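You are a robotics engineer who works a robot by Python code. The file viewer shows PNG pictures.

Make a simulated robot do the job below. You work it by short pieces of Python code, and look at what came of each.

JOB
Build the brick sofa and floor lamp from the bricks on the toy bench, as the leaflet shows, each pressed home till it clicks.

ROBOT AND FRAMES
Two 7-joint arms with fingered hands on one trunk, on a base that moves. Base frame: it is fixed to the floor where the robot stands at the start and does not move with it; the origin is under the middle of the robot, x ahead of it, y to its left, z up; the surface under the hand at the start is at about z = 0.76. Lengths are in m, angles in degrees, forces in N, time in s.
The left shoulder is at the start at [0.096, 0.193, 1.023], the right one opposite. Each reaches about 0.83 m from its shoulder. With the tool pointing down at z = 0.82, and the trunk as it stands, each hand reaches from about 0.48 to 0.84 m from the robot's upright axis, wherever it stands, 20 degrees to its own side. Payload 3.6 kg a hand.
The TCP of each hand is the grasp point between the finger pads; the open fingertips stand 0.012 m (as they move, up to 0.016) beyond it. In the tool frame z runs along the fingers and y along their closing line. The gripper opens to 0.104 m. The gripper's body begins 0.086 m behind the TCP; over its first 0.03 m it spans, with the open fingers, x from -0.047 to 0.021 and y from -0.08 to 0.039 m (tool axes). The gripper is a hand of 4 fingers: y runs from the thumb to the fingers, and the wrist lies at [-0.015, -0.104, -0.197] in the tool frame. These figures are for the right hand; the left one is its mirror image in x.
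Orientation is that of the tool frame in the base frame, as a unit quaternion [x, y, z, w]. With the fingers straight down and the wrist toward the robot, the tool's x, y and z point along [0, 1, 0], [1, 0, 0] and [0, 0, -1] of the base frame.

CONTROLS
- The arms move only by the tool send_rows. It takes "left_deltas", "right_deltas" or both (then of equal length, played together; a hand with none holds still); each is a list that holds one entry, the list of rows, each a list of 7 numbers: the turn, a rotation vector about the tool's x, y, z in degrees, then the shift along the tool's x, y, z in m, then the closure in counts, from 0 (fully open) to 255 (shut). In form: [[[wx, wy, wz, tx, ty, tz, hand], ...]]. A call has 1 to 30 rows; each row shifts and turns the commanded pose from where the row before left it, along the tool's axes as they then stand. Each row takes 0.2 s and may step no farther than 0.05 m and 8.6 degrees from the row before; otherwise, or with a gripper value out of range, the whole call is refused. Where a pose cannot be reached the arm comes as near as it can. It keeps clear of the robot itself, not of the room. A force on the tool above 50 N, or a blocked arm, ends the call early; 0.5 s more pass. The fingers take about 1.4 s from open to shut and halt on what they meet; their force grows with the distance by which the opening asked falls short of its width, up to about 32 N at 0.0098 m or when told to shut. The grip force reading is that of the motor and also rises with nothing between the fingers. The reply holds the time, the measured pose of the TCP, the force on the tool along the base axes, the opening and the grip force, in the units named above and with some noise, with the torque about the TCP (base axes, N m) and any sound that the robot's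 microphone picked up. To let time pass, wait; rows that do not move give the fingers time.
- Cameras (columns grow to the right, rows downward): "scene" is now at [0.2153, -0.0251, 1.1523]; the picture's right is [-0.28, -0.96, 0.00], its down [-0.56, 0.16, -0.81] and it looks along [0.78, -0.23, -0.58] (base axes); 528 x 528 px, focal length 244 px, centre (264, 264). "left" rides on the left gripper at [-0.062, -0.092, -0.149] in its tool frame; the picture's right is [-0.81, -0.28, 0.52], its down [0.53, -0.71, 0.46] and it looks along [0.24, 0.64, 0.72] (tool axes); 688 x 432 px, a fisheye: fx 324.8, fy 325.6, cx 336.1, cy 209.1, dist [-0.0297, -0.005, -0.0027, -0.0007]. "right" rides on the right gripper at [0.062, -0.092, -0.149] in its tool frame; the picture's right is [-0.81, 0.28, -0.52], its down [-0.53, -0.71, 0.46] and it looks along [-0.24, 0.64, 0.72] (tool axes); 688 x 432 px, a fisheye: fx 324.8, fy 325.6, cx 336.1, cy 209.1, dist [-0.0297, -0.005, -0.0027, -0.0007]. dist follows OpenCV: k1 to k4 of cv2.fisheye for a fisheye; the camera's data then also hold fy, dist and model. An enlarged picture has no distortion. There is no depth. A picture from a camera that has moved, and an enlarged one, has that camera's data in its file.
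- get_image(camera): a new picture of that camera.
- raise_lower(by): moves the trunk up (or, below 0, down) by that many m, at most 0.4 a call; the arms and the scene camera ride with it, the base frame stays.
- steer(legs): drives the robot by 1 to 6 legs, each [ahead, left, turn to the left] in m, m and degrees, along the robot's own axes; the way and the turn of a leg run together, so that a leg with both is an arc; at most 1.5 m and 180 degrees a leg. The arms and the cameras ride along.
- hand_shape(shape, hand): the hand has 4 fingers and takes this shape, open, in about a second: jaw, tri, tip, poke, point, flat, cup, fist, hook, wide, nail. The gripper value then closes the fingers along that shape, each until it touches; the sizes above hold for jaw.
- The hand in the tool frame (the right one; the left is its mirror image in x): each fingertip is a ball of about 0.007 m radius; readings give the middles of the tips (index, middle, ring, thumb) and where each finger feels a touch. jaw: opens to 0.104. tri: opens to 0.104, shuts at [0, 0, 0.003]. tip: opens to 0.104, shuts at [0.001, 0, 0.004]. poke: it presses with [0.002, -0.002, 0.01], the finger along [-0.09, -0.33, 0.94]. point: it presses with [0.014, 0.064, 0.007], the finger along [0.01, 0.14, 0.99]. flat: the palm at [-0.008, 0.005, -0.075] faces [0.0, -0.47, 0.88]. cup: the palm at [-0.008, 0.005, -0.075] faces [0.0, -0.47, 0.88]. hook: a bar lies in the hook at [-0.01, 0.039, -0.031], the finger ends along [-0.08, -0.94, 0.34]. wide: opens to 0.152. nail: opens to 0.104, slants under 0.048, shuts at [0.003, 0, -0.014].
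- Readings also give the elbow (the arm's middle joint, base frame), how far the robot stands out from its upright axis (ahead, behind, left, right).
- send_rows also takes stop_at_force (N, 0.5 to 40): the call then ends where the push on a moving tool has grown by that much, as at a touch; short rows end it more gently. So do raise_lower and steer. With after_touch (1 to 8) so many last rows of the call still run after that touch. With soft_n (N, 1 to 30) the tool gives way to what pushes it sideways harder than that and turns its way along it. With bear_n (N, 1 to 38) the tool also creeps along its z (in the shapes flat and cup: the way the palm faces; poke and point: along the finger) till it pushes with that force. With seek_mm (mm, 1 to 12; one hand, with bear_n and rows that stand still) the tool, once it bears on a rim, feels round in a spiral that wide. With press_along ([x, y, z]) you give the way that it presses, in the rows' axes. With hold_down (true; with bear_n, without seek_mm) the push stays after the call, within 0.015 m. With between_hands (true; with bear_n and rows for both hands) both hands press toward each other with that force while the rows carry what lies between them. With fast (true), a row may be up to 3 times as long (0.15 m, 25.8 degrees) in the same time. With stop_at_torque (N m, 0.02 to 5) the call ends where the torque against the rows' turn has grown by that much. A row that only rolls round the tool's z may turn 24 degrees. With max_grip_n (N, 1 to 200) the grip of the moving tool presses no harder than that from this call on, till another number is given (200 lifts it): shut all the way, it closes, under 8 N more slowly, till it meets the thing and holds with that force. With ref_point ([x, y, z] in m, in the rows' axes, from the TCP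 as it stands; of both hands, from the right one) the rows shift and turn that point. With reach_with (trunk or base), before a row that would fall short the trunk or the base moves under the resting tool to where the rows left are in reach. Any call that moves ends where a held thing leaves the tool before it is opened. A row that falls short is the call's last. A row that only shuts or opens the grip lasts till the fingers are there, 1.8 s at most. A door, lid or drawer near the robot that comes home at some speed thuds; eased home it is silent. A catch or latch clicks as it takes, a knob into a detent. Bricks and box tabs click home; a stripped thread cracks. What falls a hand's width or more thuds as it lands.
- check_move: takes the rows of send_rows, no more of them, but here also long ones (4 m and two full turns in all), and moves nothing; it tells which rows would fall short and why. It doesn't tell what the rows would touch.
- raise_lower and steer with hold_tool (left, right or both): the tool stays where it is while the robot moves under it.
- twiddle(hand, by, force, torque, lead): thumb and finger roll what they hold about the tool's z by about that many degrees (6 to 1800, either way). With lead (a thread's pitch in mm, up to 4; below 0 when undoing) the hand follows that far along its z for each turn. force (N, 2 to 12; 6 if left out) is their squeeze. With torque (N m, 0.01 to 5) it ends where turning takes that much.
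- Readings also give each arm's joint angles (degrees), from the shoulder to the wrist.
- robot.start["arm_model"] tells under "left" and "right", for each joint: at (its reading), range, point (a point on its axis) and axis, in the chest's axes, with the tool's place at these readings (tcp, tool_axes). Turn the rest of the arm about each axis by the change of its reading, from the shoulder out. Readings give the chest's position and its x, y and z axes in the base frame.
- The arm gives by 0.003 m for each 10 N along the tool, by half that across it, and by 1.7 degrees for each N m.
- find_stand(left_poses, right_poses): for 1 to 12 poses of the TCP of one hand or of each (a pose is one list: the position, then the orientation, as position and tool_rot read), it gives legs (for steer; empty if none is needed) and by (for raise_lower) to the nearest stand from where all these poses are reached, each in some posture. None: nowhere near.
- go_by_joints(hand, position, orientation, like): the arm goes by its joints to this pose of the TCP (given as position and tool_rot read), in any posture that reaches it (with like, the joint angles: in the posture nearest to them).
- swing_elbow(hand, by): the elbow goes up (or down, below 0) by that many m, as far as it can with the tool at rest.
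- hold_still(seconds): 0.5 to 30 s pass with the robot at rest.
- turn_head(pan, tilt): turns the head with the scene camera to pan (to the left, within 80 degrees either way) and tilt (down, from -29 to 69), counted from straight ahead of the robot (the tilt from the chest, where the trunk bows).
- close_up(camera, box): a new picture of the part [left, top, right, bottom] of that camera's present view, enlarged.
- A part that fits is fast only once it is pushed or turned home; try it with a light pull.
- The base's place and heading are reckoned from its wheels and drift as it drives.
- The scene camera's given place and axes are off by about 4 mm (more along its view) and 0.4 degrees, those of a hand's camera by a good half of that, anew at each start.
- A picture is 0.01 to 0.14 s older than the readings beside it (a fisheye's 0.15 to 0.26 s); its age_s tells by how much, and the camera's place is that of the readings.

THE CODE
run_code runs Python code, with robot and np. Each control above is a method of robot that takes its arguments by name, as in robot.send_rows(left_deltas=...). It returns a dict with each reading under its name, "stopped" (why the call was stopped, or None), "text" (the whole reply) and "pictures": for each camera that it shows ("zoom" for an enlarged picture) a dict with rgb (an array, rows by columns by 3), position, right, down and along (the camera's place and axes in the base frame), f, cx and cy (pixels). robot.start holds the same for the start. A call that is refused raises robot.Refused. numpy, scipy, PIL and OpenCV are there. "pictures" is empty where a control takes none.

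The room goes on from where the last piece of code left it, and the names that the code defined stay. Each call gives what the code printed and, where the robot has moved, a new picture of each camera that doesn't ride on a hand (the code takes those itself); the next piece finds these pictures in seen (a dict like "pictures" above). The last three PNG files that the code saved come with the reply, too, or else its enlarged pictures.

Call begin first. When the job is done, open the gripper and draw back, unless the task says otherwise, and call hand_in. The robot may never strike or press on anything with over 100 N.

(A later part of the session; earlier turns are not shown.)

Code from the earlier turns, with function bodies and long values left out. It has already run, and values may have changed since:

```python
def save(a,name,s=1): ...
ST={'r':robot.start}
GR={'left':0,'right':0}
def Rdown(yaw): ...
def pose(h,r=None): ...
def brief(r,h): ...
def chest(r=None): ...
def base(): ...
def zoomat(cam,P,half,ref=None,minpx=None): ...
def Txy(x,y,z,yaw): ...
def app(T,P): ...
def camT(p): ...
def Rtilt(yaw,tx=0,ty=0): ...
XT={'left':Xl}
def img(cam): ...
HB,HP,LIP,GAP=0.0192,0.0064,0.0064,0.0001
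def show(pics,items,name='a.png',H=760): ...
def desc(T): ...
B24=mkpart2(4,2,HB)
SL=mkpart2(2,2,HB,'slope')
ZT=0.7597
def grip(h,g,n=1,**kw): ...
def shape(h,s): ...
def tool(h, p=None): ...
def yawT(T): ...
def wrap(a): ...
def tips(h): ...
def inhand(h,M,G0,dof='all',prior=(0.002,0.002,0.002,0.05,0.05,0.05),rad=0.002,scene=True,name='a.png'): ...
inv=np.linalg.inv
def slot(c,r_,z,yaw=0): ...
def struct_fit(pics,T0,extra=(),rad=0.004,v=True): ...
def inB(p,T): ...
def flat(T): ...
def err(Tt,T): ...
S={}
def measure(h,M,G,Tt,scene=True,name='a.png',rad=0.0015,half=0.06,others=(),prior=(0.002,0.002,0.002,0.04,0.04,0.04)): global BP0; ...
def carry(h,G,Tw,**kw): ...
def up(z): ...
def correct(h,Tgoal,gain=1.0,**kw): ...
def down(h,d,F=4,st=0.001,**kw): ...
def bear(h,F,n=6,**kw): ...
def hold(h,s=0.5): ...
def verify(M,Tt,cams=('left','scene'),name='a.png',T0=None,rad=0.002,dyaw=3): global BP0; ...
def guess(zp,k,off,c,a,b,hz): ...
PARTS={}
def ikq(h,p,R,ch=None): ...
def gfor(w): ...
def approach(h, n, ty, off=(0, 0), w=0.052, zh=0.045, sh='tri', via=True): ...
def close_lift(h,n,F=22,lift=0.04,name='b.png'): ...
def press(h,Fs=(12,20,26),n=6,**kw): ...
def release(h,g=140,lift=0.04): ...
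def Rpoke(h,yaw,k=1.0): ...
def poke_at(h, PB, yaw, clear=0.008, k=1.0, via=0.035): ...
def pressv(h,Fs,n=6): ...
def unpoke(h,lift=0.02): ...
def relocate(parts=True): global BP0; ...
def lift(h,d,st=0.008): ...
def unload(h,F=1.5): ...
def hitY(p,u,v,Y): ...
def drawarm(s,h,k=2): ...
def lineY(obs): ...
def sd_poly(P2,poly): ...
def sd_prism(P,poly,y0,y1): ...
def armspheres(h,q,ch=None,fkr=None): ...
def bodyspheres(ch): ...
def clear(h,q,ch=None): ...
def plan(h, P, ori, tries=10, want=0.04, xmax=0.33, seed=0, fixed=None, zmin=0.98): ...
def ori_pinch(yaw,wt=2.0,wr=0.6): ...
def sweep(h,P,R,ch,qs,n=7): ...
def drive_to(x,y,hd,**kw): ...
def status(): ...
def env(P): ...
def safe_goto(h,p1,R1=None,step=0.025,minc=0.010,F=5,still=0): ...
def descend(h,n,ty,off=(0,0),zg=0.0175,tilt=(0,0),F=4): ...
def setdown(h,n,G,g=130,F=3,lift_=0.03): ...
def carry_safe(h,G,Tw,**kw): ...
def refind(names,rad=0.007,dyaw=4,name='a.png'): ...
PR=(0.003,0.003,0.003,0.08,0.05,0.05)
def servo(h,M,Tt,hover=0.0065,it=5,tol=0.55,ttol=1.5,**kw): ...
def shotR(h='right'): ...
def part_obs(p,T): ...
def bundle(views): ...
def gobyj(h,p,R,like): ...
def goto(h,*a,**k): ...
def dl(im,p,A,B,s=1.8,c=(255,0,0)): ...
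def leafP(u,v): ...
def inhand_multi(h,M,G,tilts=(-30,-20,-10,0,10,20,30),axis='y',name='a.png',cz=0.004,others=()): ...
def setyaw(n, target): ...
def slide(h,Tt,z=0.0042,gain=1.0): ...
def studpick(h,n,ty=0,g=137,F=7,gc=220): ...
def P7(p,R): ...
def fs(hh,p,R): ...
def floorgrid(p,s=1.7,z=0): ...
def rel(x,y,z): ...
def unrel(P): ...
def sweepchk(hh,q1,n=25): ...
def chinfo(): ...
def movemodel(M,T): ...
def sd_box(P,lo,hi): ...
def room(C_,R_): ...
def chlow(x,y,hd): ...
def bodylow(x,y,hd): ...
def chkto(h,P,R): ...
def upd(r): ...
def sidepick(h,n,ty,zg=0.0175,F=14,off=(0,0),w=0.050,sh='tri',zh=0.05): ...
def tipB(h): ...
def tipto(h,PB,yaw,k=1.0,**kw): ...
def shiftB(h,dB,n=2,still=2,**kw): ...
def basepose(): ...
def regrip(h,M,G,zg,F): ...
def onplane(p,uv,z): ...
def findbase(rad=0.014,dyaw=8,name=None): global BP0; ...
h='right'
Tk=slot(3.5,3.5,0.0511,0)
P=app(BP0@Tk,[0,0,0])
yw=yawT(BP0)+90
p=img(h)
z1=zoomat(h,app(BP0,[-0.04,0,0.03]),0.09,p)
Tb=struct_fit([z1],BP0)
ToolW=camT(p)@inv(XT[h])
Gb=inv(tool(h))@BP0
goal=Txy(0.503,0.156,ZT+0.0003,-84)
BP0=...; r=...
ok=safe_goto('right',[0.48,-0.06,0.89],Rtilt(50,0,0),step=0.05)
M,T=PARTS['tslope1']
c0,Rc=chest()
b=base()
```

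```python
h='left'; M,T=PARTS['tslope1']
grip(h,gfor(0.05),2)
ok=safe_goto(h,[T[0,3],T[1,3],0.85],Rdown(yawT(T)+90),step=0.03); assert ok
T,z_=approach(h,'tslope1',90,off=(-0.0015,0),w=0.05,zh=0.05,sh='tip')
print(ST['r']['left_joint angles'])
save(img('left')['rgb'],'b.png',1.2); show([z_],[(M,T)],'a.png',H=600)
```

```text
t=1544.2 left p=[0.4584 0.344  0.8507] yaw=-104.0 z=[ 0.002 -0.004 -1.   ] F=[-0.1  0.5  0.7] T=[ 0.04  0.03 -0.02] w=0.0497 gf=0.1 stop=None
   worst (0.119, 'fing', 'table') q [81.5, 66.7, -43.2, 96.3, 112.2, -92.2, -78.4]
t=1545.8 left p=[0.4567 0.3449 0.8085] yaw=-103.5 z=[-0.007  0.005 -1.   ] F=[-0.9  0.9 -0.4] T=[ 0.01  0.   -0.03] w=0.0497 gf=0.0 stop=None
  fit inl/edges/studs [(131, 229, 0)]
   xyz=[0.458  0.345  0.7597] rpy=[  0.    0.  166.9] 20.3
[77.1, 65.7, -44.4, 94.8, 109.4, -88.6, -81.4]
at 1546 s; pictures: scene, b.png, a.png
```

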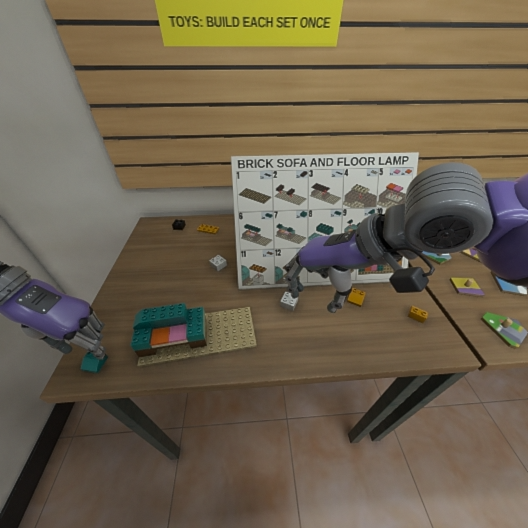

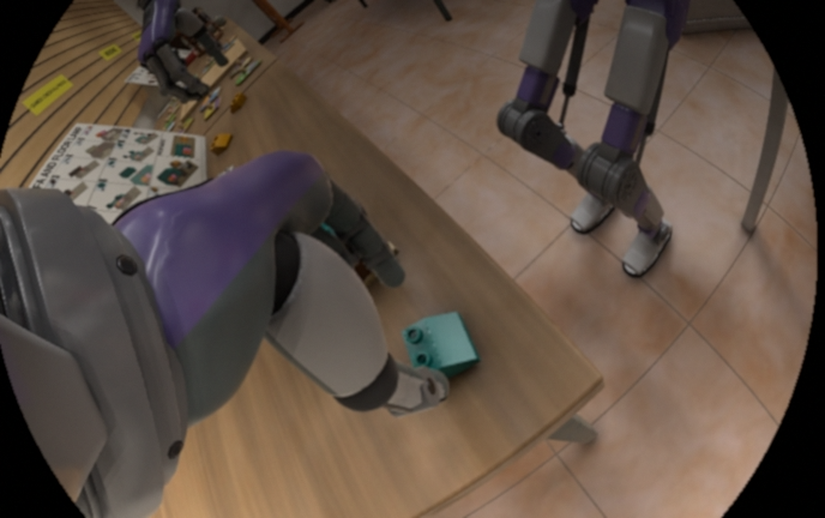

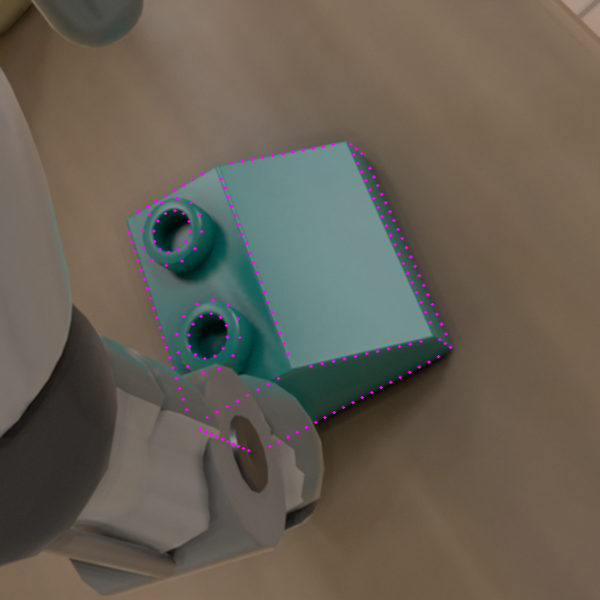

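```python
G,T=sidepick(h,'tslope1',90,zg=0.0174,F=14,off=(-0.0015,0),sh='tip')
```

```text
t=1547.9 left p=[0.4598 0.3452 0.8096] yaw=-102.9 z=[ 0.002 -0.002 -1.   ] F=[-0.5  0.4 -0.5] T=[ 0.01 -0.02  0.  ] w=0.0497 gf=0.0 stop=None
  fit inl/edges/studs [(135, 229, 0)]
   xyz=[0.4583 0.3457 0.7597] rpy=[  0.    0.  166.8] 21.5
t=1550.1 left p=[0.459  0.3433 0.7782] yaw=-103.4 z=[ 0.    -0.002 -1.   ] F=[ 0.5  0.6 -0.2] T=[ 0.   -0.01 -0.03] w=0.0497 gf=0.0 stop=None
t=1550.6 left p=[0.4589 0.3433 0.7783] yaw=-103.4 z=[ 0.    -0.002 -1.   ] F=[ 0.4 -0.   1. ] T=[0.   0.01 0.02] w=0.0497 gf=0.1 stop=None
  fit inl/edges/studs [(121, 229, 1)]
   world xyz=[0.4577 0.3442 0.7617] rpy=[ -0.    0.  166.8] in hand xyz=[-0.0022 -0.001   0.0188] rpy=[179.9   0.  179.7]
   trim [-0.7 -1.   1.4]
  fit inl/edges/studs [(115, 229, 0)]
   world xyz=[0.4574 0.3449 0.7606] rpy=[ -0.    0.  166.8] in hand xyz=[-0.0021 -0.0008  0.0175] rpy=[179.9   0.  179.7]
t=1553.9 left p=[0.4581 0.344  0.778 ] yaw=-103.4 z=[ 0.    -0.002 -1.   ] F=[ 0.3 -0.3 -0.4] T=[ 0.   -0.01  0.01] w=0.0284 gf=13.1 stop=None
   tips [[-1.4, 21.0, 3.9], [9.1, -4.0, -57.1], [24.9, -6.0, -64.4], [-0.4, -19.9, 3.3]] touch [[-0.001, 0.0171, 0.0038], None, None, [-0.0002, -0.0148, 0.003]]
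t=1554.8 left p=[0.4589 0.3441 0.7825] yaw=-103.4 z=[ 0.    -0.002 -1.   ] F=[ 0.4  1.  -0.2] T=[ 0.01 -0.02 -0.01] w=0.0284 gf=14.3 stop=None
  fit inl/edges/studs [(117, 229, 0)]
   world xyz=[0.456 0.344 0.766] rpy=[ -1.6  -1.4 165.7] in hand xyz=[-0.0029  0.002   0.0178] rpy=[ 178.3    1.6 -179.1]
t=1557.8 left p=[0.4589 0.3439 0.7824] yaw=-103.4 z=[ 0.    -0.002 -1.   ] F=[0.1 0.4 0.3] T=[ 0.03  0.   -0.02] w=0.0275 gf=14.6 stop=None
   tips [[-1.4, 21.0, 3.9], [8.8, -2.0, -58.9], [25.2, -4.0, -64.6], [-1.4, -20.5, 3.2]] touch [[-0.0009, 0.017, 0.0044], None, None, [-0.0015, -0.0154, 0.0028]]
  fit inl/edges/studs [(128, 229, 0)]
   world xyz=[0.4555 0.3447 0.7668] rpy=[ -1.8  -1.1 167.3] in hand xyz=[-0.0037  0.0013  0.017 ] rpy=[178.1   1.3 179.3]
at 1558 s; pictures: scene, a.png
```

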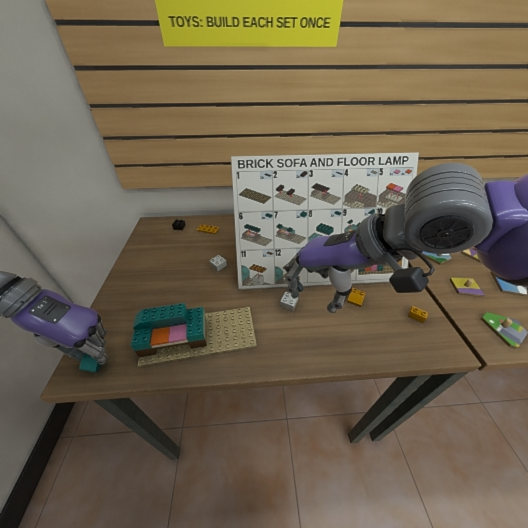

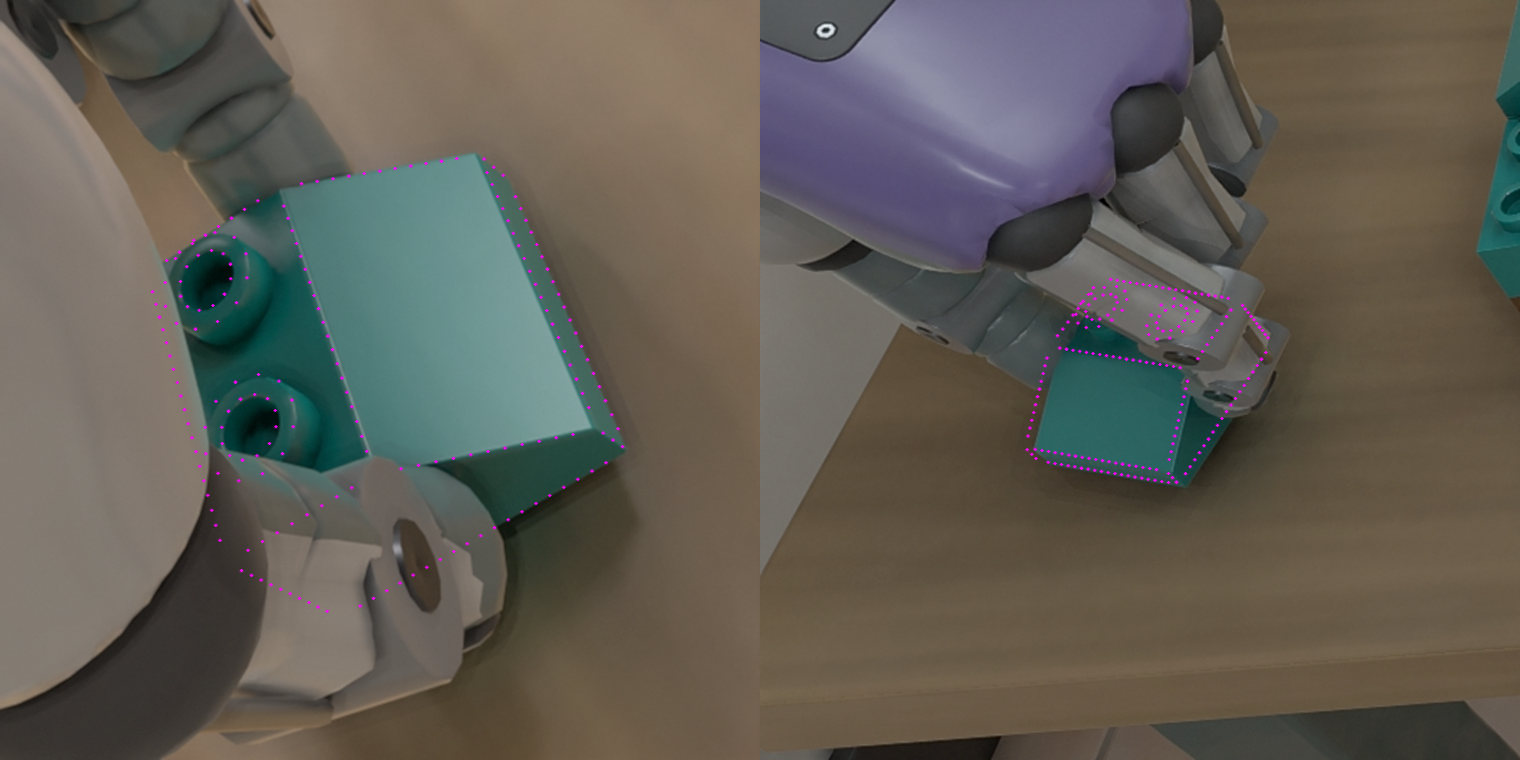

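```python
M=SL; Tt=slot(6.5,3.5,0.0511,0)
r=hold(h,5); tips(h)
r=down(h,-0.015,None,0.005)
r=carry(h,G,Txy(0.53,0.335,0.785,200),step=0.012,ang=4); assert not r['stopped']; tips(h); brief(r,h)
r=carry(h,G,Txy(0.54,0.33,0.79,250),step=0.012,ang=5); assert not r['stopped']; tips(h); print(r['left_joint angles'])
r=carry(h,G,Txy(0.54,0.33,0.80,276),step=0.012,ang=5,still=2); assert not r['stopped']; tips(h); print(r['left_joint angles'])
G,T=inhand(h,M,G,rad=0.002)
```

```text
t=1562.8 left p=[0.4589 0.3439 0.7824] yaw=-103.4 z=[ 0.    -0.002 -1.   ] F=[-0.4 -0.3  0. ] T=[-0.02  0.04  0.01] w=0.0275 gf=13.8 stop=None
   tips [[-1.4, 21.0, 3.9], [8.8, -2.0, -58.9], [25.2, -4.0, -64.6], [-1.4, -20.5, 3.2]] touch [[-0.001, 0.017, 0.0041], None, None, [-0.0009, -0.0143, 0.0037]]
t=1563.8 left p=[0.4589 0.3435 0.7981] yaw=-103.4 z=[ 0.    -0.002 -1.   ] F=[ 0.2 -0.2 -0.1] T=[0.03 0.01 0.  ] w=0.0275 gf=14.1 stop=None
t=1566.1 left p=[0.5325 0.3387 0.8023] yaw=-70.8 z=[ 0.036 -0.02  -0.999] F=[-0.1  1.5  1.9] T=[-0.    0.01 -0.02] w=0.0275 gf=14.1 stop=None
   tips [[-1.4, 21.0, 3.9], [8.8, -2.0, -58.9], [25.2, -4.0, -64.6], [-1.4, -20.5, 3.2]] touch [[-0.001, 0.0167, 0.0047], None, None, [-0.0011, -0.0144, 0.003]]
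t=1566.1 left p=[0.5325 0.3387 0.8023] yaw=-70.8 z=[ 0.036 -0.02  -0.999] F=[-0.1  1.5  1.9] T=[-0.    0.01 -0.02] w=0.0275 gf=14.1 stop=None
t=1568.8 left p=[0.5397 0.333  0.8057] yaw=-20.5 z=[ 0.034  0.007 -0.999] F=[ 0.5  0.3 -0.2] T=[ 0.01 -0.   -0.01] w=0.0274 gf=13.5 stop=None
   tips [[-1.4, 21.0, 3.9], [8.8, -2.0, -58.9], [25.2, -4.0, -64.6], [-1.4, -20.5, 3.2]] touch [[-0.0006, 0.0163, 0.004], None, None, [-0.0011, -0.0149, 0.0034]]
[72.2, 71.2, -47.2, 114.1, 60.4, -53.5, 20.5]
t=1570.4 left p=[0.5382 0.3343 0.8185] yaw=5.2 z=[ 0.028  0.033 -0.999] F=[ 0.2  0.2 -0.3] T=[-0.    0.01  0.02] w=0.0274 gf=13.7 stop=None
   tips [[-1.4, 21.0, 3.9], [8.8, -2.0, -58.9], [25.2, -4.0, -64.6], [-1.4, -20.5, 3.2]] touch [[-0.0011, 0.0171, 0.0036], None, None, [-0.001, -0.0149, 0.0036]]
[72.0, 66.2, -45.2, 121.4, 40.5, -73.6, 54.0]
  fit inl/edges/studs [(156, 229, 0)]
   world xyz=[0.5398 0.3304 0.8005] rpy=[  0.5  -0.1 -84.4] in hand xyz=[-0.0036  0.0017  0.0177] rpy=[178.8   1.8 179.5]
at 1570 s; pictures: scene, a.png
```

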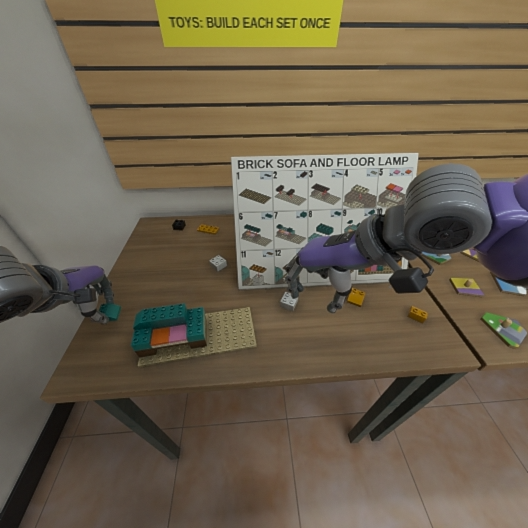

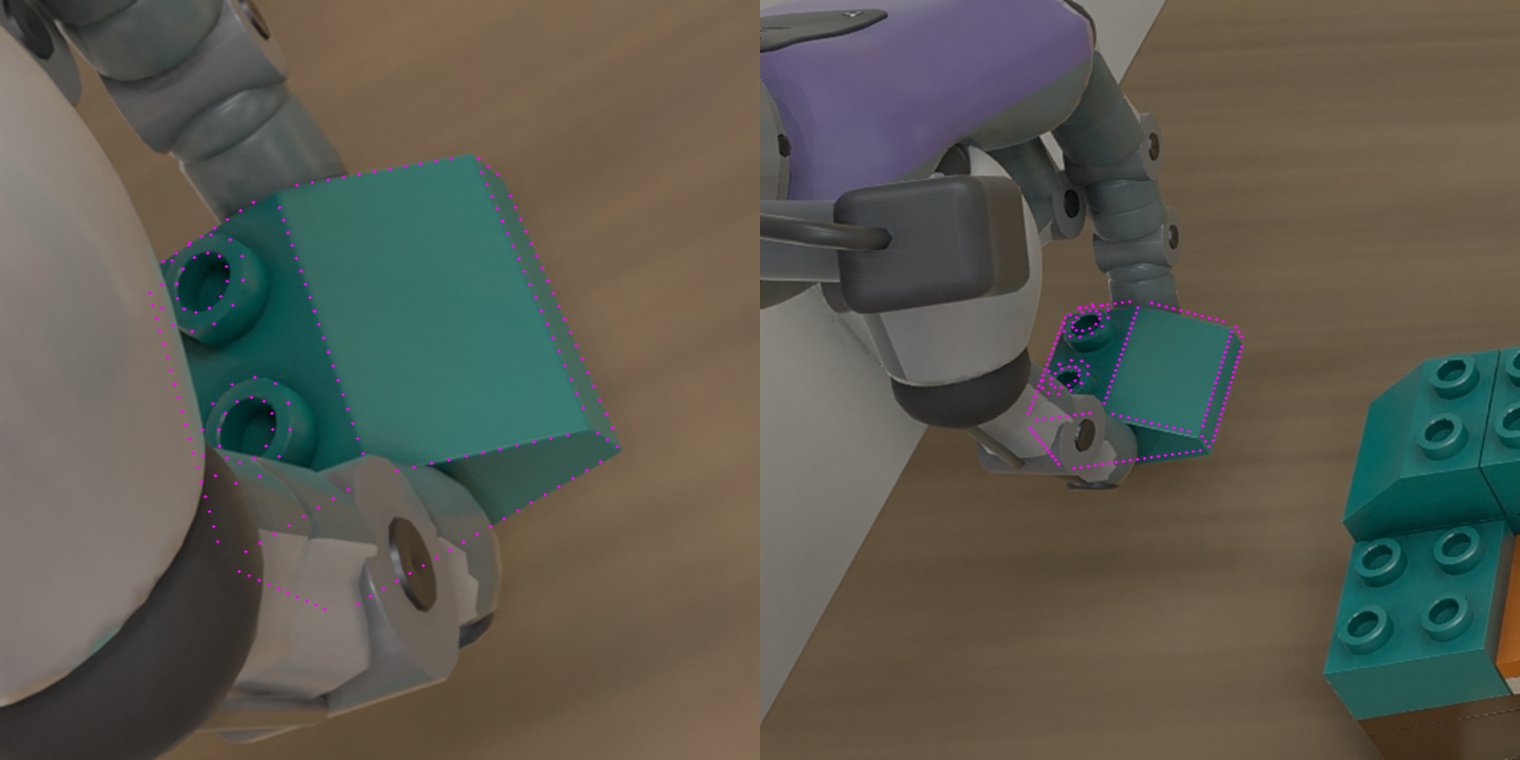

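```python
shape('right','tip'); grip('right',140,2)
ok=safe_goto('right',[0.48,-0.03,0.86],Rtilt(78,-8,0),step=0.04); assert ok
r=carry(h,G,Txy(0.535,0.31,0.85,-84),step=0.012,ang=4); assert not r['stopped']
r=carry(h,G,BP0@Txy(0.008,0,0.038,0)@Tt,step=0.015,ang=4); assert not r['stopped']; tips(h)
r=carry(h,G,BP0@Txy(0.006,0,0.016,0)@Tt,step=0.006,ang=3,still=2,stop_at_force=3); assert not r['stopped']; print(r['left_joint angles'])
KW=dict(scene=False,others=['right'],prior=PR)
G,T=measure(h,M,G,Tt,name='a.png',rad=0.002,**KW)
```

```text
t=1577.9 right p=[ 0.4802 -0.0296  0.8583] yaw=78.1 z=[ 0.03  0.14 -0.99] F=[ 0.9 -1.   0. ] T=[0.02 0.04 0.01] w=0.047 gf=0.1 stop=None
   worst (0.131, 'fing', 'table') q [110.6, 57.9, -83.5, 115.8, 101.7, -47.5, -28.4]
t=1579.3 left p=[0.5315 0.3126 0.8675] yaw=5.7 z=[ 0.019  0.033 -0.999] F=[ 0.5 -0.1 -0.3] T=[-0.01  0.02  0.01] w=0.0262 gf=13.9 stop=None
t=1582.0 left p=[0.5168 0.1523 0.8656] yaw=5.7 z=[ 0.02   0.035 -0.999] F=[ 0.4 -0.   0.6] T=[0.05 0.01 0.01] w=0.0265 gf=13.9 stop=None
   tips [[0.0, 20.1, 3.4], [8.8, -2.0, -58.9], [25.2, -4.0, -64.6], [-0.2, -20.3, 3.5]] touch [[0.0004, 0.0159, 0.0038], None, None, [-0.0003, -0.0151, 0.0031]]
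t=1583.3 left p=[0.5173 0.1548 0.8462] yaw=5.7 z=[ 0.02   0.035 -0.999] F=[ 0.1 -0.   0.7] T=[-0.   -0.02 -0.01] w=0.0257 gf=14.0 stop=None
[86.5, 36.6, -58.3, 126.5, 30.1, -104.7, 69.4]
   struct[left] studs 44/45 med 0.07 xyz=[0.5042 0.1554 0.7605] rpy=[  0.1  -0.  -83.8]
   struct[right] studs 47/50 med 0.06 xyz=[0.5038 0.158  0.7593] rpy=[  0.   -0.1 -83.6]
  fit inl/edges/studs [(156, 229, 0), (128, 229, 1)]
   ERR mm/deg [ 3.39 -1.23 16.08  0.77  1.74 -2.1 ]  in hand xyz=[-0.001   0.0009  0.0177] rpy=[ 179.6    0.2 -178.5]
at 1583 s; pictures: scene, a.png
```

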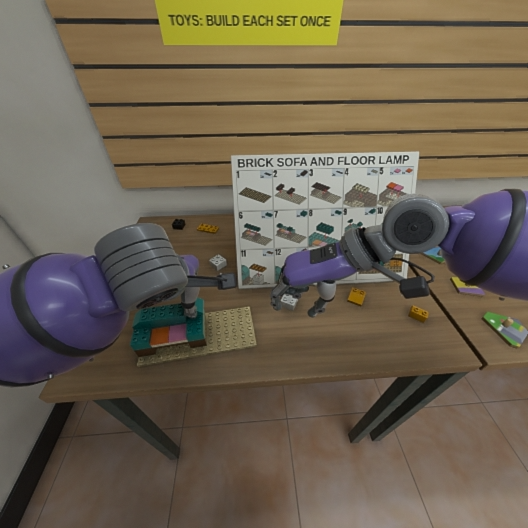

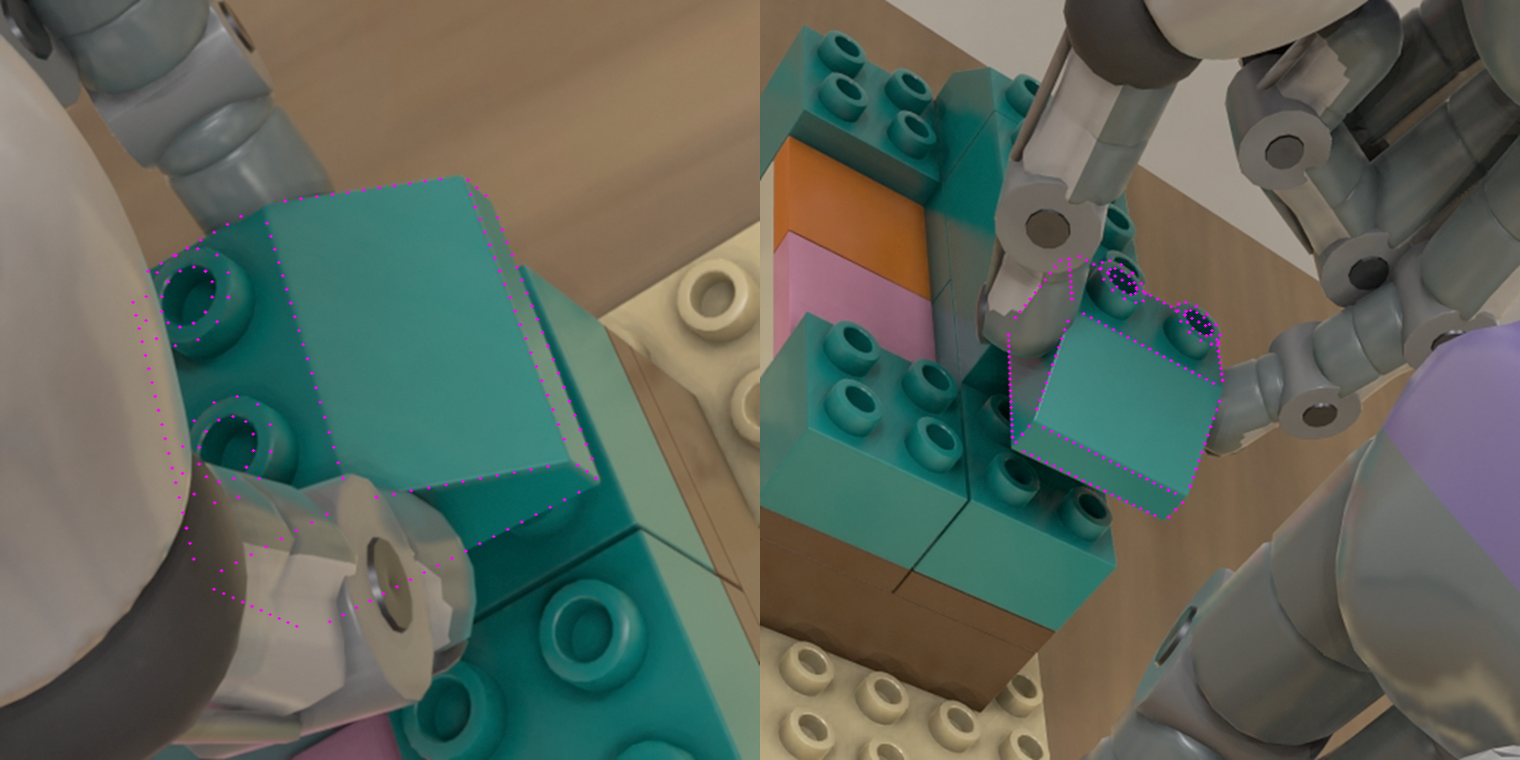

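```python
ok=servo(h,M,Txy(0.0009,0,0,0)@Tt,hover=0.008,name='b.png',tol=0.5,**KW); print(ok,err(Tt,S['T']).round(2)); tips(h)
if ok:
    r=slide(h,Txy(0.0001,0,0,0)@Tt,0.0065); G,T=measure(h,M,S['G'],Tt,name=None,**KW)
    r=down(h,0.007,3,0.0008); tips(h)
    G,T=measure(h,M,S['G'],Tt,**KW)
```

```text
struct[left] studs 41/43 med 0.08 xyz=[0.5039 0.1562 0.7608] rpy=[  0.    0.  -83.8]
   struct[right] studs 50/50 med 0.05 xyz=[0.5039 0.1576 0.759 ] rpy=[  0.   -0.1 -83.7]
  fit inl/edges/studs [(154, 229, 0), (118, 229, 1)]
   ERR mm/deg [ 1.75 -0.31 10.09 -0.06 -0.08  0.79]  in hand xyz=[-0.0014  0.0009  0.0175] rpy=[ 179.6    0.2 -179.6]
   struct[left] studs 42/43 med 0.08 xyz=[0.5058 0.155  0.7607] rpy=[  0.1  -0.  -83.7]
   struct[right] studs 51/51 med 0.06 xyz=[0.5038 0.1576 0.759 ] rpy=[  0.   -0.1 -83.7]
  fit inl/edges/studs [(154, 229, 0), (112, 229, 1)]
   ERR mm/deg [-0.81  0.03  7.82 -0.14 -0.27  0.33]  in hand xyz=[-0.0016  0.0008  0.0176] rpy=[ 179.6    0.4 -179.6]
   struct[left] studs 44/45 med 0.08 xyz=[0.504  0.1574 0.7602] rpy=[  0.1   0.1 -83.8]
   struct[right] studs 47/50 med 0.05 xyz=[0.5039 0.1577 0.7592] rpy=[  0.   -0.1 -83.7]
  fit inl/edges/studs [(157, 229, 0), (111, 229, 1)]
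   ERR mm/deg [ 0.37 -0.13  8.05  0.02  0.26 -0.2 ]  in hand xyz=[-0.0015  0.0009  0.0175] rpy=[ 179.6    0.4 -179.6]
True [ 1.27 -0.13  8.05  0.02  0.26 -0.2 ]
   tips [[0.0, 20.1, 3.4], [8.8, -2.0, -58.9], [25.2, -4.0, -64.6], [0.9, -20.7, 3.6]] touch [[0.0, 0.0161, 0.0043], None, None, [0.0006, -0.0158, 0.0034]]
   struct[left] studs 41/42 med 0.07 xyz=[0.5045 0.1562 0.7602] rpy=[  0.1   0.  -83.9]
   struct[right] studs 51/51 med 0.06 xyz=[0.5039 0.1576 0.7592] rpy=[  0.   -0.1 -83.6]
  fit inl/edges/studs [(155, 229, 0), (122, 229, 1)]
   ERR mm/deg [-0.21  0.06  6.62 -0.24  0.21 -0.17]  in hand xyz=[-0.0016  0.0008  0.0174] rpy=[ 179.4    0.4 -179.6]
t=1588.2 left p=[0.5189 0.1605 0.8324] yaw=6.4 z=[ 0.007  0.012 -1.   ] F=[-0.8  0.3  0.1] T=[-0.02  0.    0.03] w=0.026 gf=14.4 stop=stopped in row 7 (left hand): the force on the tool changed by as much as was asked; the commanded pose now lies on the row's line, as far along as the tool got
   > stopped in row 7 (left hand): the force on the tool changed by as much as was asked; the commanded pose now lies on the row's line, as far along as the tool got
   tips [[0.0, 20.1, 3.4], [8.8, -2.0, -58.9], [25.2, -4.0, -64.6], [0.9, -20.7, 3.6]] touch [[-0.0004, 0.0154, 0.0043], None, None, [0.0009, -0.0157, 0.0032]]
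   struct[left] studs 42/43 med 0.07 xyz=[0.5041 0.1557 0.7615] rpy=[  0.2  -0.  -83.8]
   struct[right] studs 52/53 med 0.05 xyz=[0.5038 0.1577 0.7593] rpy=[  0.1  -0.1 -83.7]
  fit inl/edges/studs [(155, 229, 0), (111, 229, 1)]
   ERR mm/deg [-0.12  0.06  3.41 -0.19 -0.61  0.09]  in hand xyz=[-0.0018  0.0009  0.0174] rpy=[ 179.4    1.2 -179.9]
at 1588 s; pictures: scene, b.png, a.png
```

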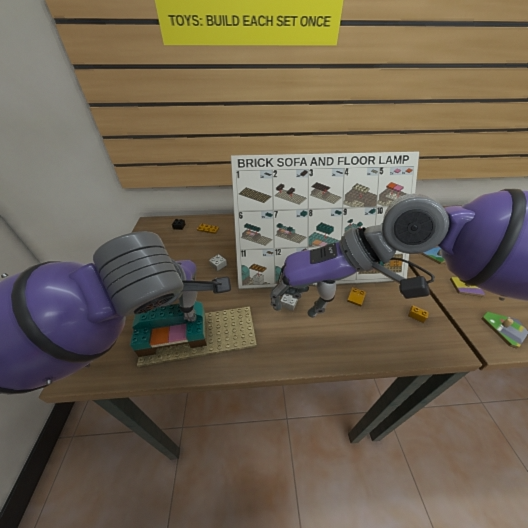

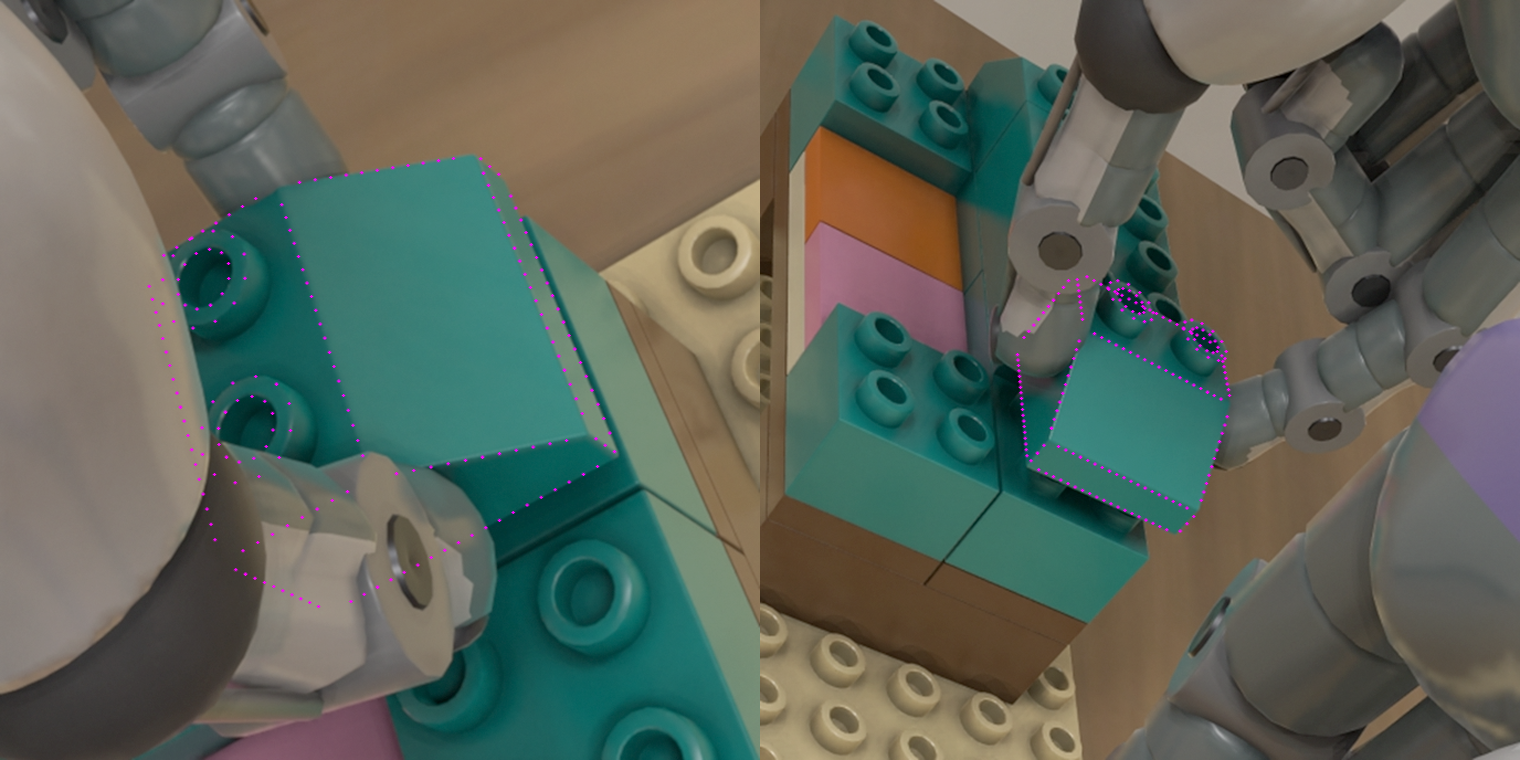

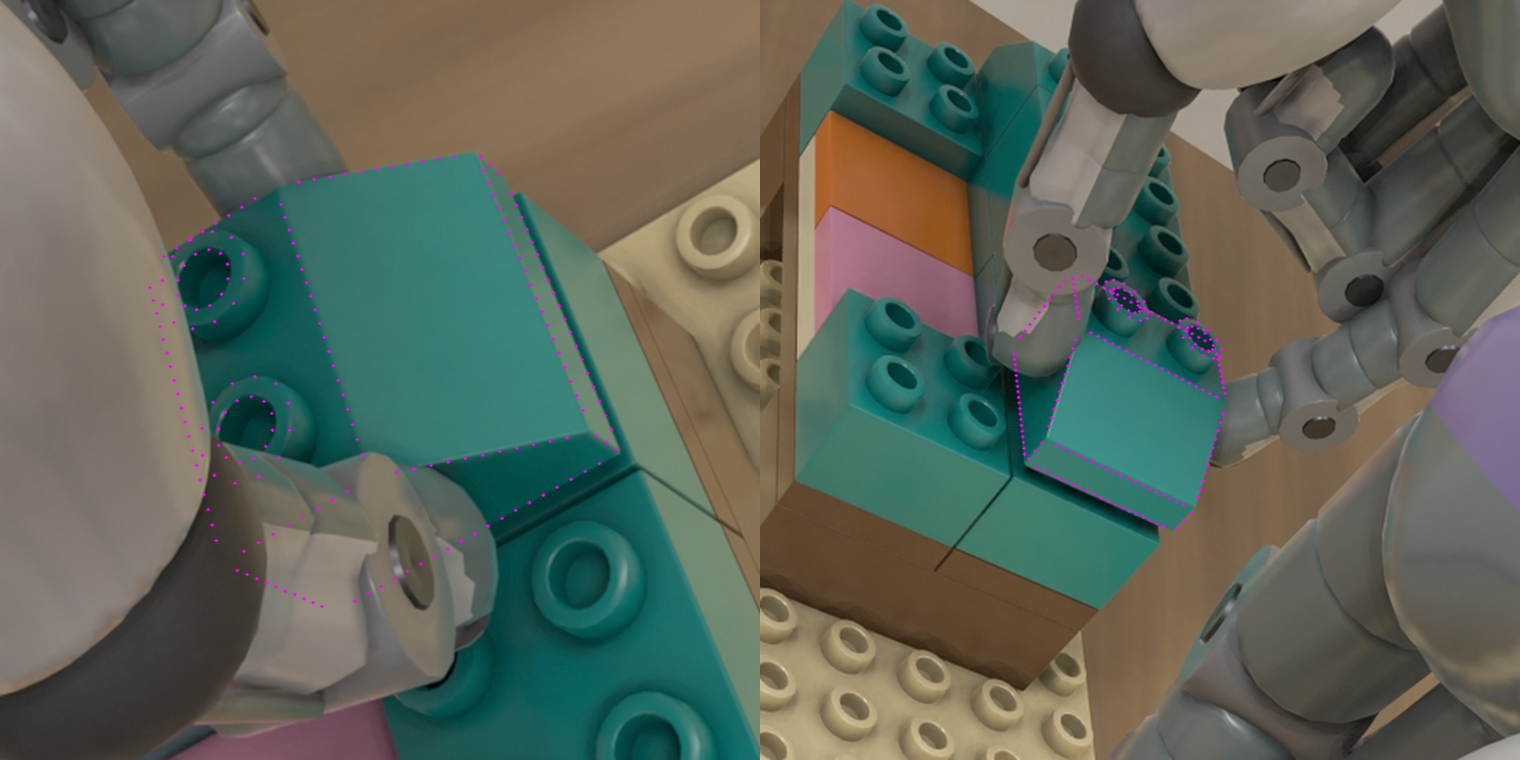

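```python
ok=pressv(h,(5,9)); tips(h)
T=verify(M,Tt,cams=('left','right'),T0=Tt@up(0.0025),rad=0.001,dyaw=1,name=None)
S['allow_loss']=True
unload(h); r=grip(h,gfor(0.042),3); brief(r,h)
S['allow_loss']=False
r=down(h,-0.012,None,0.003); lift(h,0.045)
T=verify(M,Tt,cams=('left','right'),T0=Tt@up(0.0025),rad=0.001,dyaw=1)
```

```text
t=1589.5 left p=[0.5187 0.1596 0.8295] yaw=6.4 z=[ 0.009  0.011 -1.   ] F=[-0.1  0.6  5. ] T=[-0.01  0.02  0.01] w=0.0264 gf=14.1 stop=None
t=1591.1 left p=[0.519  0.1599 0.8306] yaw=6.4 z=[ 0.011  0.012 -1.   ] F=[-0.8  1.7  8. ] T=[-0.04  0.01 -0.02] w=0.0272 gf=13.9 stop=None
   tips [[0.0, 20.1, 3.4], [8.8, -2.0, -58.9], [25.2, -4.0, -64.6], [0.9, -20.7, 3.6]] touch [[0.0005, 0.0154, 0.0032], None, None, [0.0007, -0.0151, 0.0033]]
   struct[left] studs 42/44 med 0.09 xyz=[0.5052 0.1564 0.76  ] rpy=[  0.1  -0.1 -83.8]
   struct[right] studs 42/43 med 0.09 xyz=[0.5044 0.1578 0.7607] rpy=[  0.   -0.1 -83.6]
  fit inl/edges/studs [(152, 229, 0), (116, 229, 1)]
   VERIFY [-0.13  0.11  2.81 -0.16 -0.59  0.02]
t=1592.3 left p=[0.519  0.1601 0.8311] yaw=6.4 z=[ 0.008  0.014 -1.   ] F=[ 0.4 -0.1  1.5] T=[-0.02  0.01 -0.04] w=0.0268 gf=13.7 stop=None
t=1594.0 left p=[0.519  0.1602 0.8302] yaw=6.4 z=[ 0.006  0.015 -1.   ] F=[0.  0.7 0.3] T=[ 0.   -0.01  0.03] w=0.0432 gf=0.1 stop=None
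t=1595.3 left p=[0.5193 0.1596 0.8423] yaw=6.4 z=[ 0.008  0.014 -1.   ] F=[-0.2  0.2  0.2] T=[ 0.   -0.01  0.  ] w=0.0432 gf=0.1 stop=None
t=1596.8 left p=[0.5193 0.159  0.887 ] yaw=6.4 z=[ 0.009  0.016 -1.   ] F=[-0.5  0.3 -0.1] T=[ 0.03  0.01 -0.01] w=0.0432 gf=0.0 stop=None
   struct[left] studs 51/52 med 0.07 xyz=[0.5039 0.1557 0.7625] rpy=[  0.1   0.  -83.9]
   struct[right] studs 58/58 med 0.08 xyz=[0.5044 0.1572 0.7613] rpy=[  0.1  -0.1 -83.7]
  fit inl/edges/studs [(203, 229, 1), (136, 229, 2)]
   VERIFY [-0.25  0.3   2.63  0.23 -0.68 -0.29]
at 1597 s; pictures: scene, a.png
```

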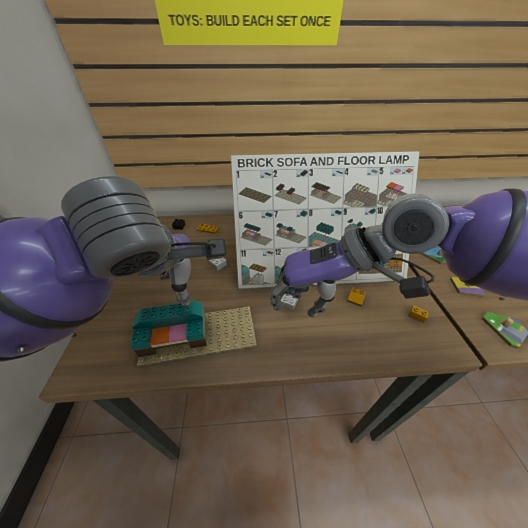

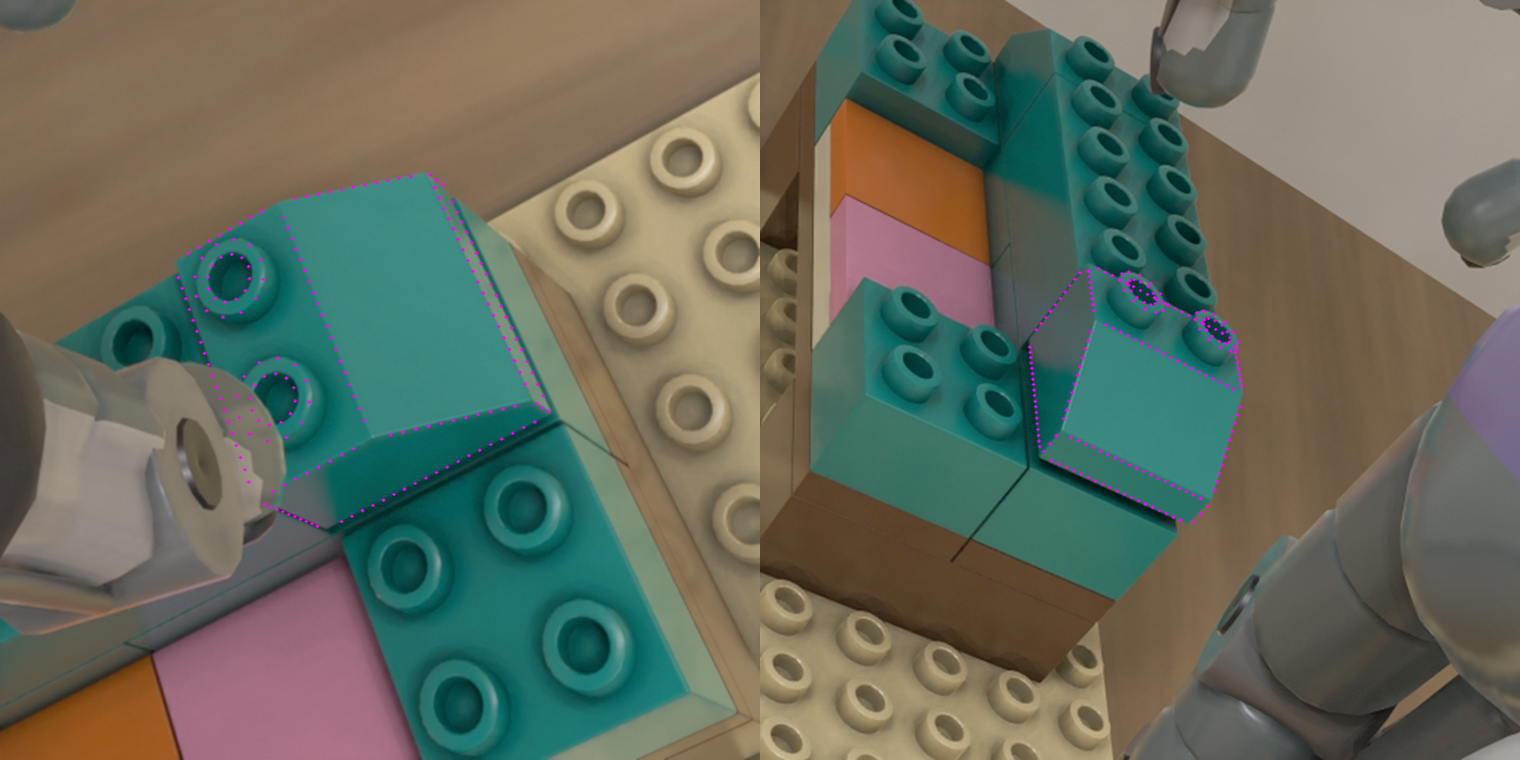

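```python
PB=app(Tt@up(0.0026),[-0.006,0,HB+0.003]); P=app(BP0,PB)
for yw in (6,-15,-30,-50): print(yw,ikq(h,P+[0,0,0.01],Rpoke(h,yw)))
r=poke_at(h,PB,-15)
p,R=pose(h); tp=p+R.apply(ST['r'][h+'_fingertips'][0]); print('tip in part',(app(inv(BP0@Tt),tp)*1000).round(1),r['left_joint angles'])
q=img('right'); z1=zoomat('right',app(BP0@Tt,[0,0,0.02]),0.035,q); q=img('left'); z2=zoomat('left',app(BP0@Tt,[0,0,0.02]),0.035,q)
show([z1,z2],[],'a.png')
```

```text
6 (array([ 89.,  49., -75., 137.,  10., -90.,  87.]), np.float64(0.0), 7)
-15 (array([ 67.,  54., -48., 135.,  22., -66.,  56.]), np.float64(0.0), 9)
-30 (array([ 70.,  60., -49., 130.,  40., -49.,  39.]), np.float64(0.0), 14)
-50 (array([ 79.,  63., -55., 119.,  77., -38.,  -1.]), np.float64(0.0), 25)
   tip err [-1.8  1.4  7.3]
t=1604.5 left p=[0.5187 0.1689 0.8473] yaw=-14.0 z=[ 0.292 -0.176 -0.94 ] F=[-0.1 -0.5  0.5] T=[ 0.02  0.05 -0.02] w=0.0001 gf=0.1 stop=stopped in row 9 (left hand): the force on the tool changed by as much as was asked; the commanded pose now lies on the row's line, as far along as the tool got
   > stopped in row 9 (left hand): the force on the tool changed by as much as was asked; the commanded pose now lies on the row's line, as far along as the tool got
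tip in part [-8.3 -0.6 34.1] [72.7, 56.9, -53.5, 135.4, 22.8, -64.0, 60.2]
at 1605 s; pictures: scene, a.png
```

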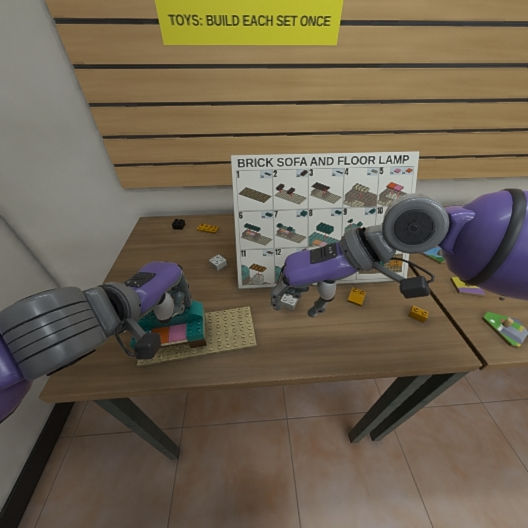

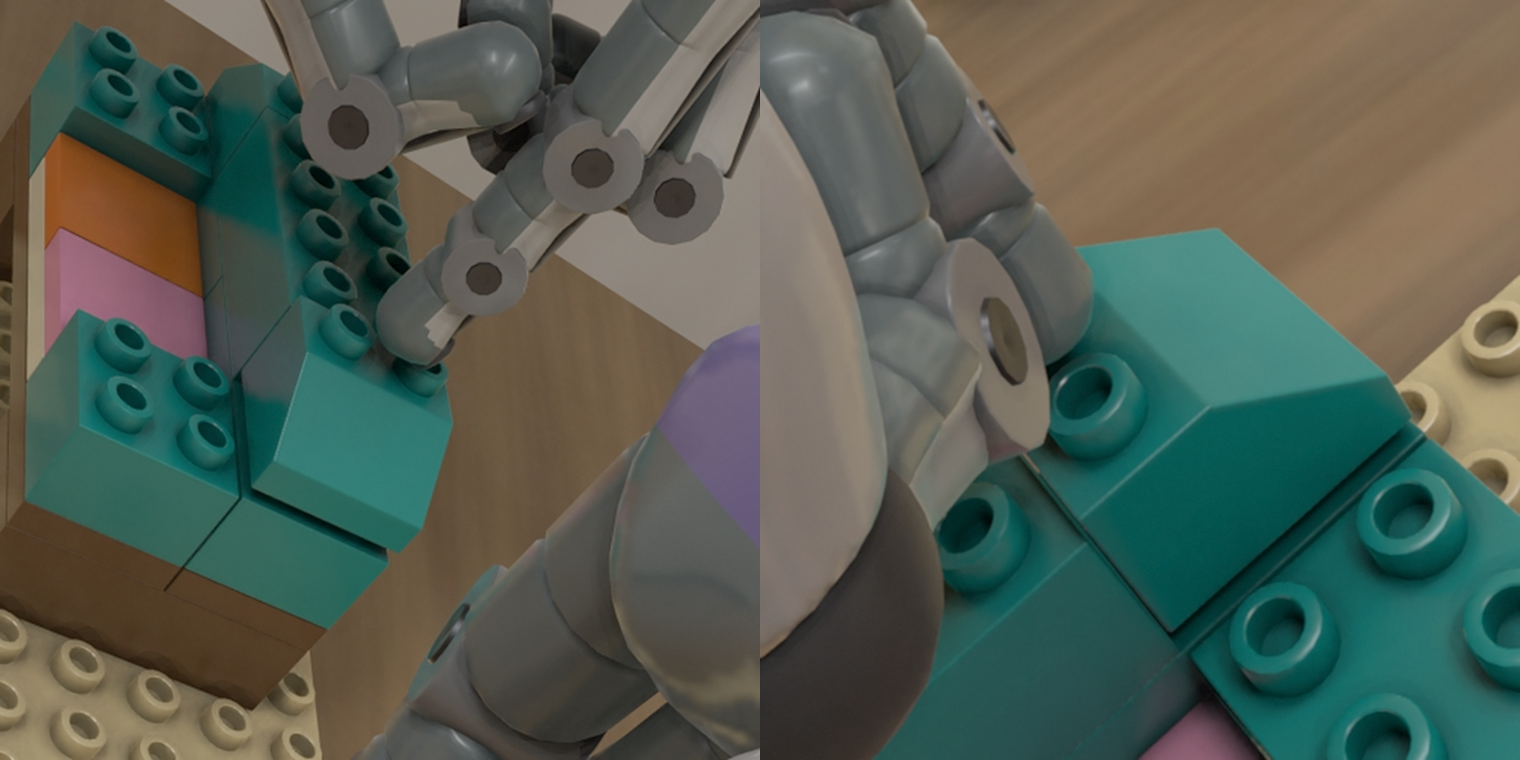

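```python
down(h,-0.003,None,0.0015)
p,R=pose(h); d=BP0[:3,:3]@np.array([0.0025,-0.0025,0]); v=R.inv().apply(d)
r=upd(robot.send_rows(left_deltas=[[[0,0,0,*map(float,v),GR[h]]]+[[0,0,0,0,0,0,GR[h]]]*2]))
r=down(h,0.009,3)
p,R=pose(h); tp=p+R.apply(ST['r'][h+'_fingertips'][0]); print('tip in part',(app(inv(BP0@Tt),tp)*1000).round(1),r['left_joint angles'])
q=img('right'); z1=zoomat('right',app(BP0@Tt,[0,0,0.02]),0.035,q); q=img('left'); z2=zoomat('left',app(BP0@Tt,[0,0,0.02]),0.035,q)
show([z1,z2],[],'a.png')
```

```text
t=1605.2 left p=[0.5183 0.1675 0.8488] yaw=-14.0 z=[ 0.29  -0.178 -0.94 ] F=[-0.1  0.  -0.2] T=[ 0.   -0.01  0.01] w=0.0001 gf=0.1 stop=None
t=1607.8 left p=[0.5172 0.1655 0.8456] yaw=-14.0 z=[ 0.292 -0.176 -0.94 ] F=[-0.7 -0.4  0.5] T=[ 0.01 -0.04  0.01] w=0.0001 gf=0.0 stop=stopped in row 7 (left hand): the force on the tool changed by as much as was asked; the commanded pose now lies on the row's line, as far along as the tool got
   > stopped in row 7 (left hand): the force on the tool changed by as much as was asked; the commanded pose now lies on the row's line, as far along as the tool got
tip in part [-3.7 -2.1 31.8] [72.4, 56.5, -53.5, 135.7, 22.3, -64.6, 60.3]
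at 1608 s; pictures: scene, a.png
```

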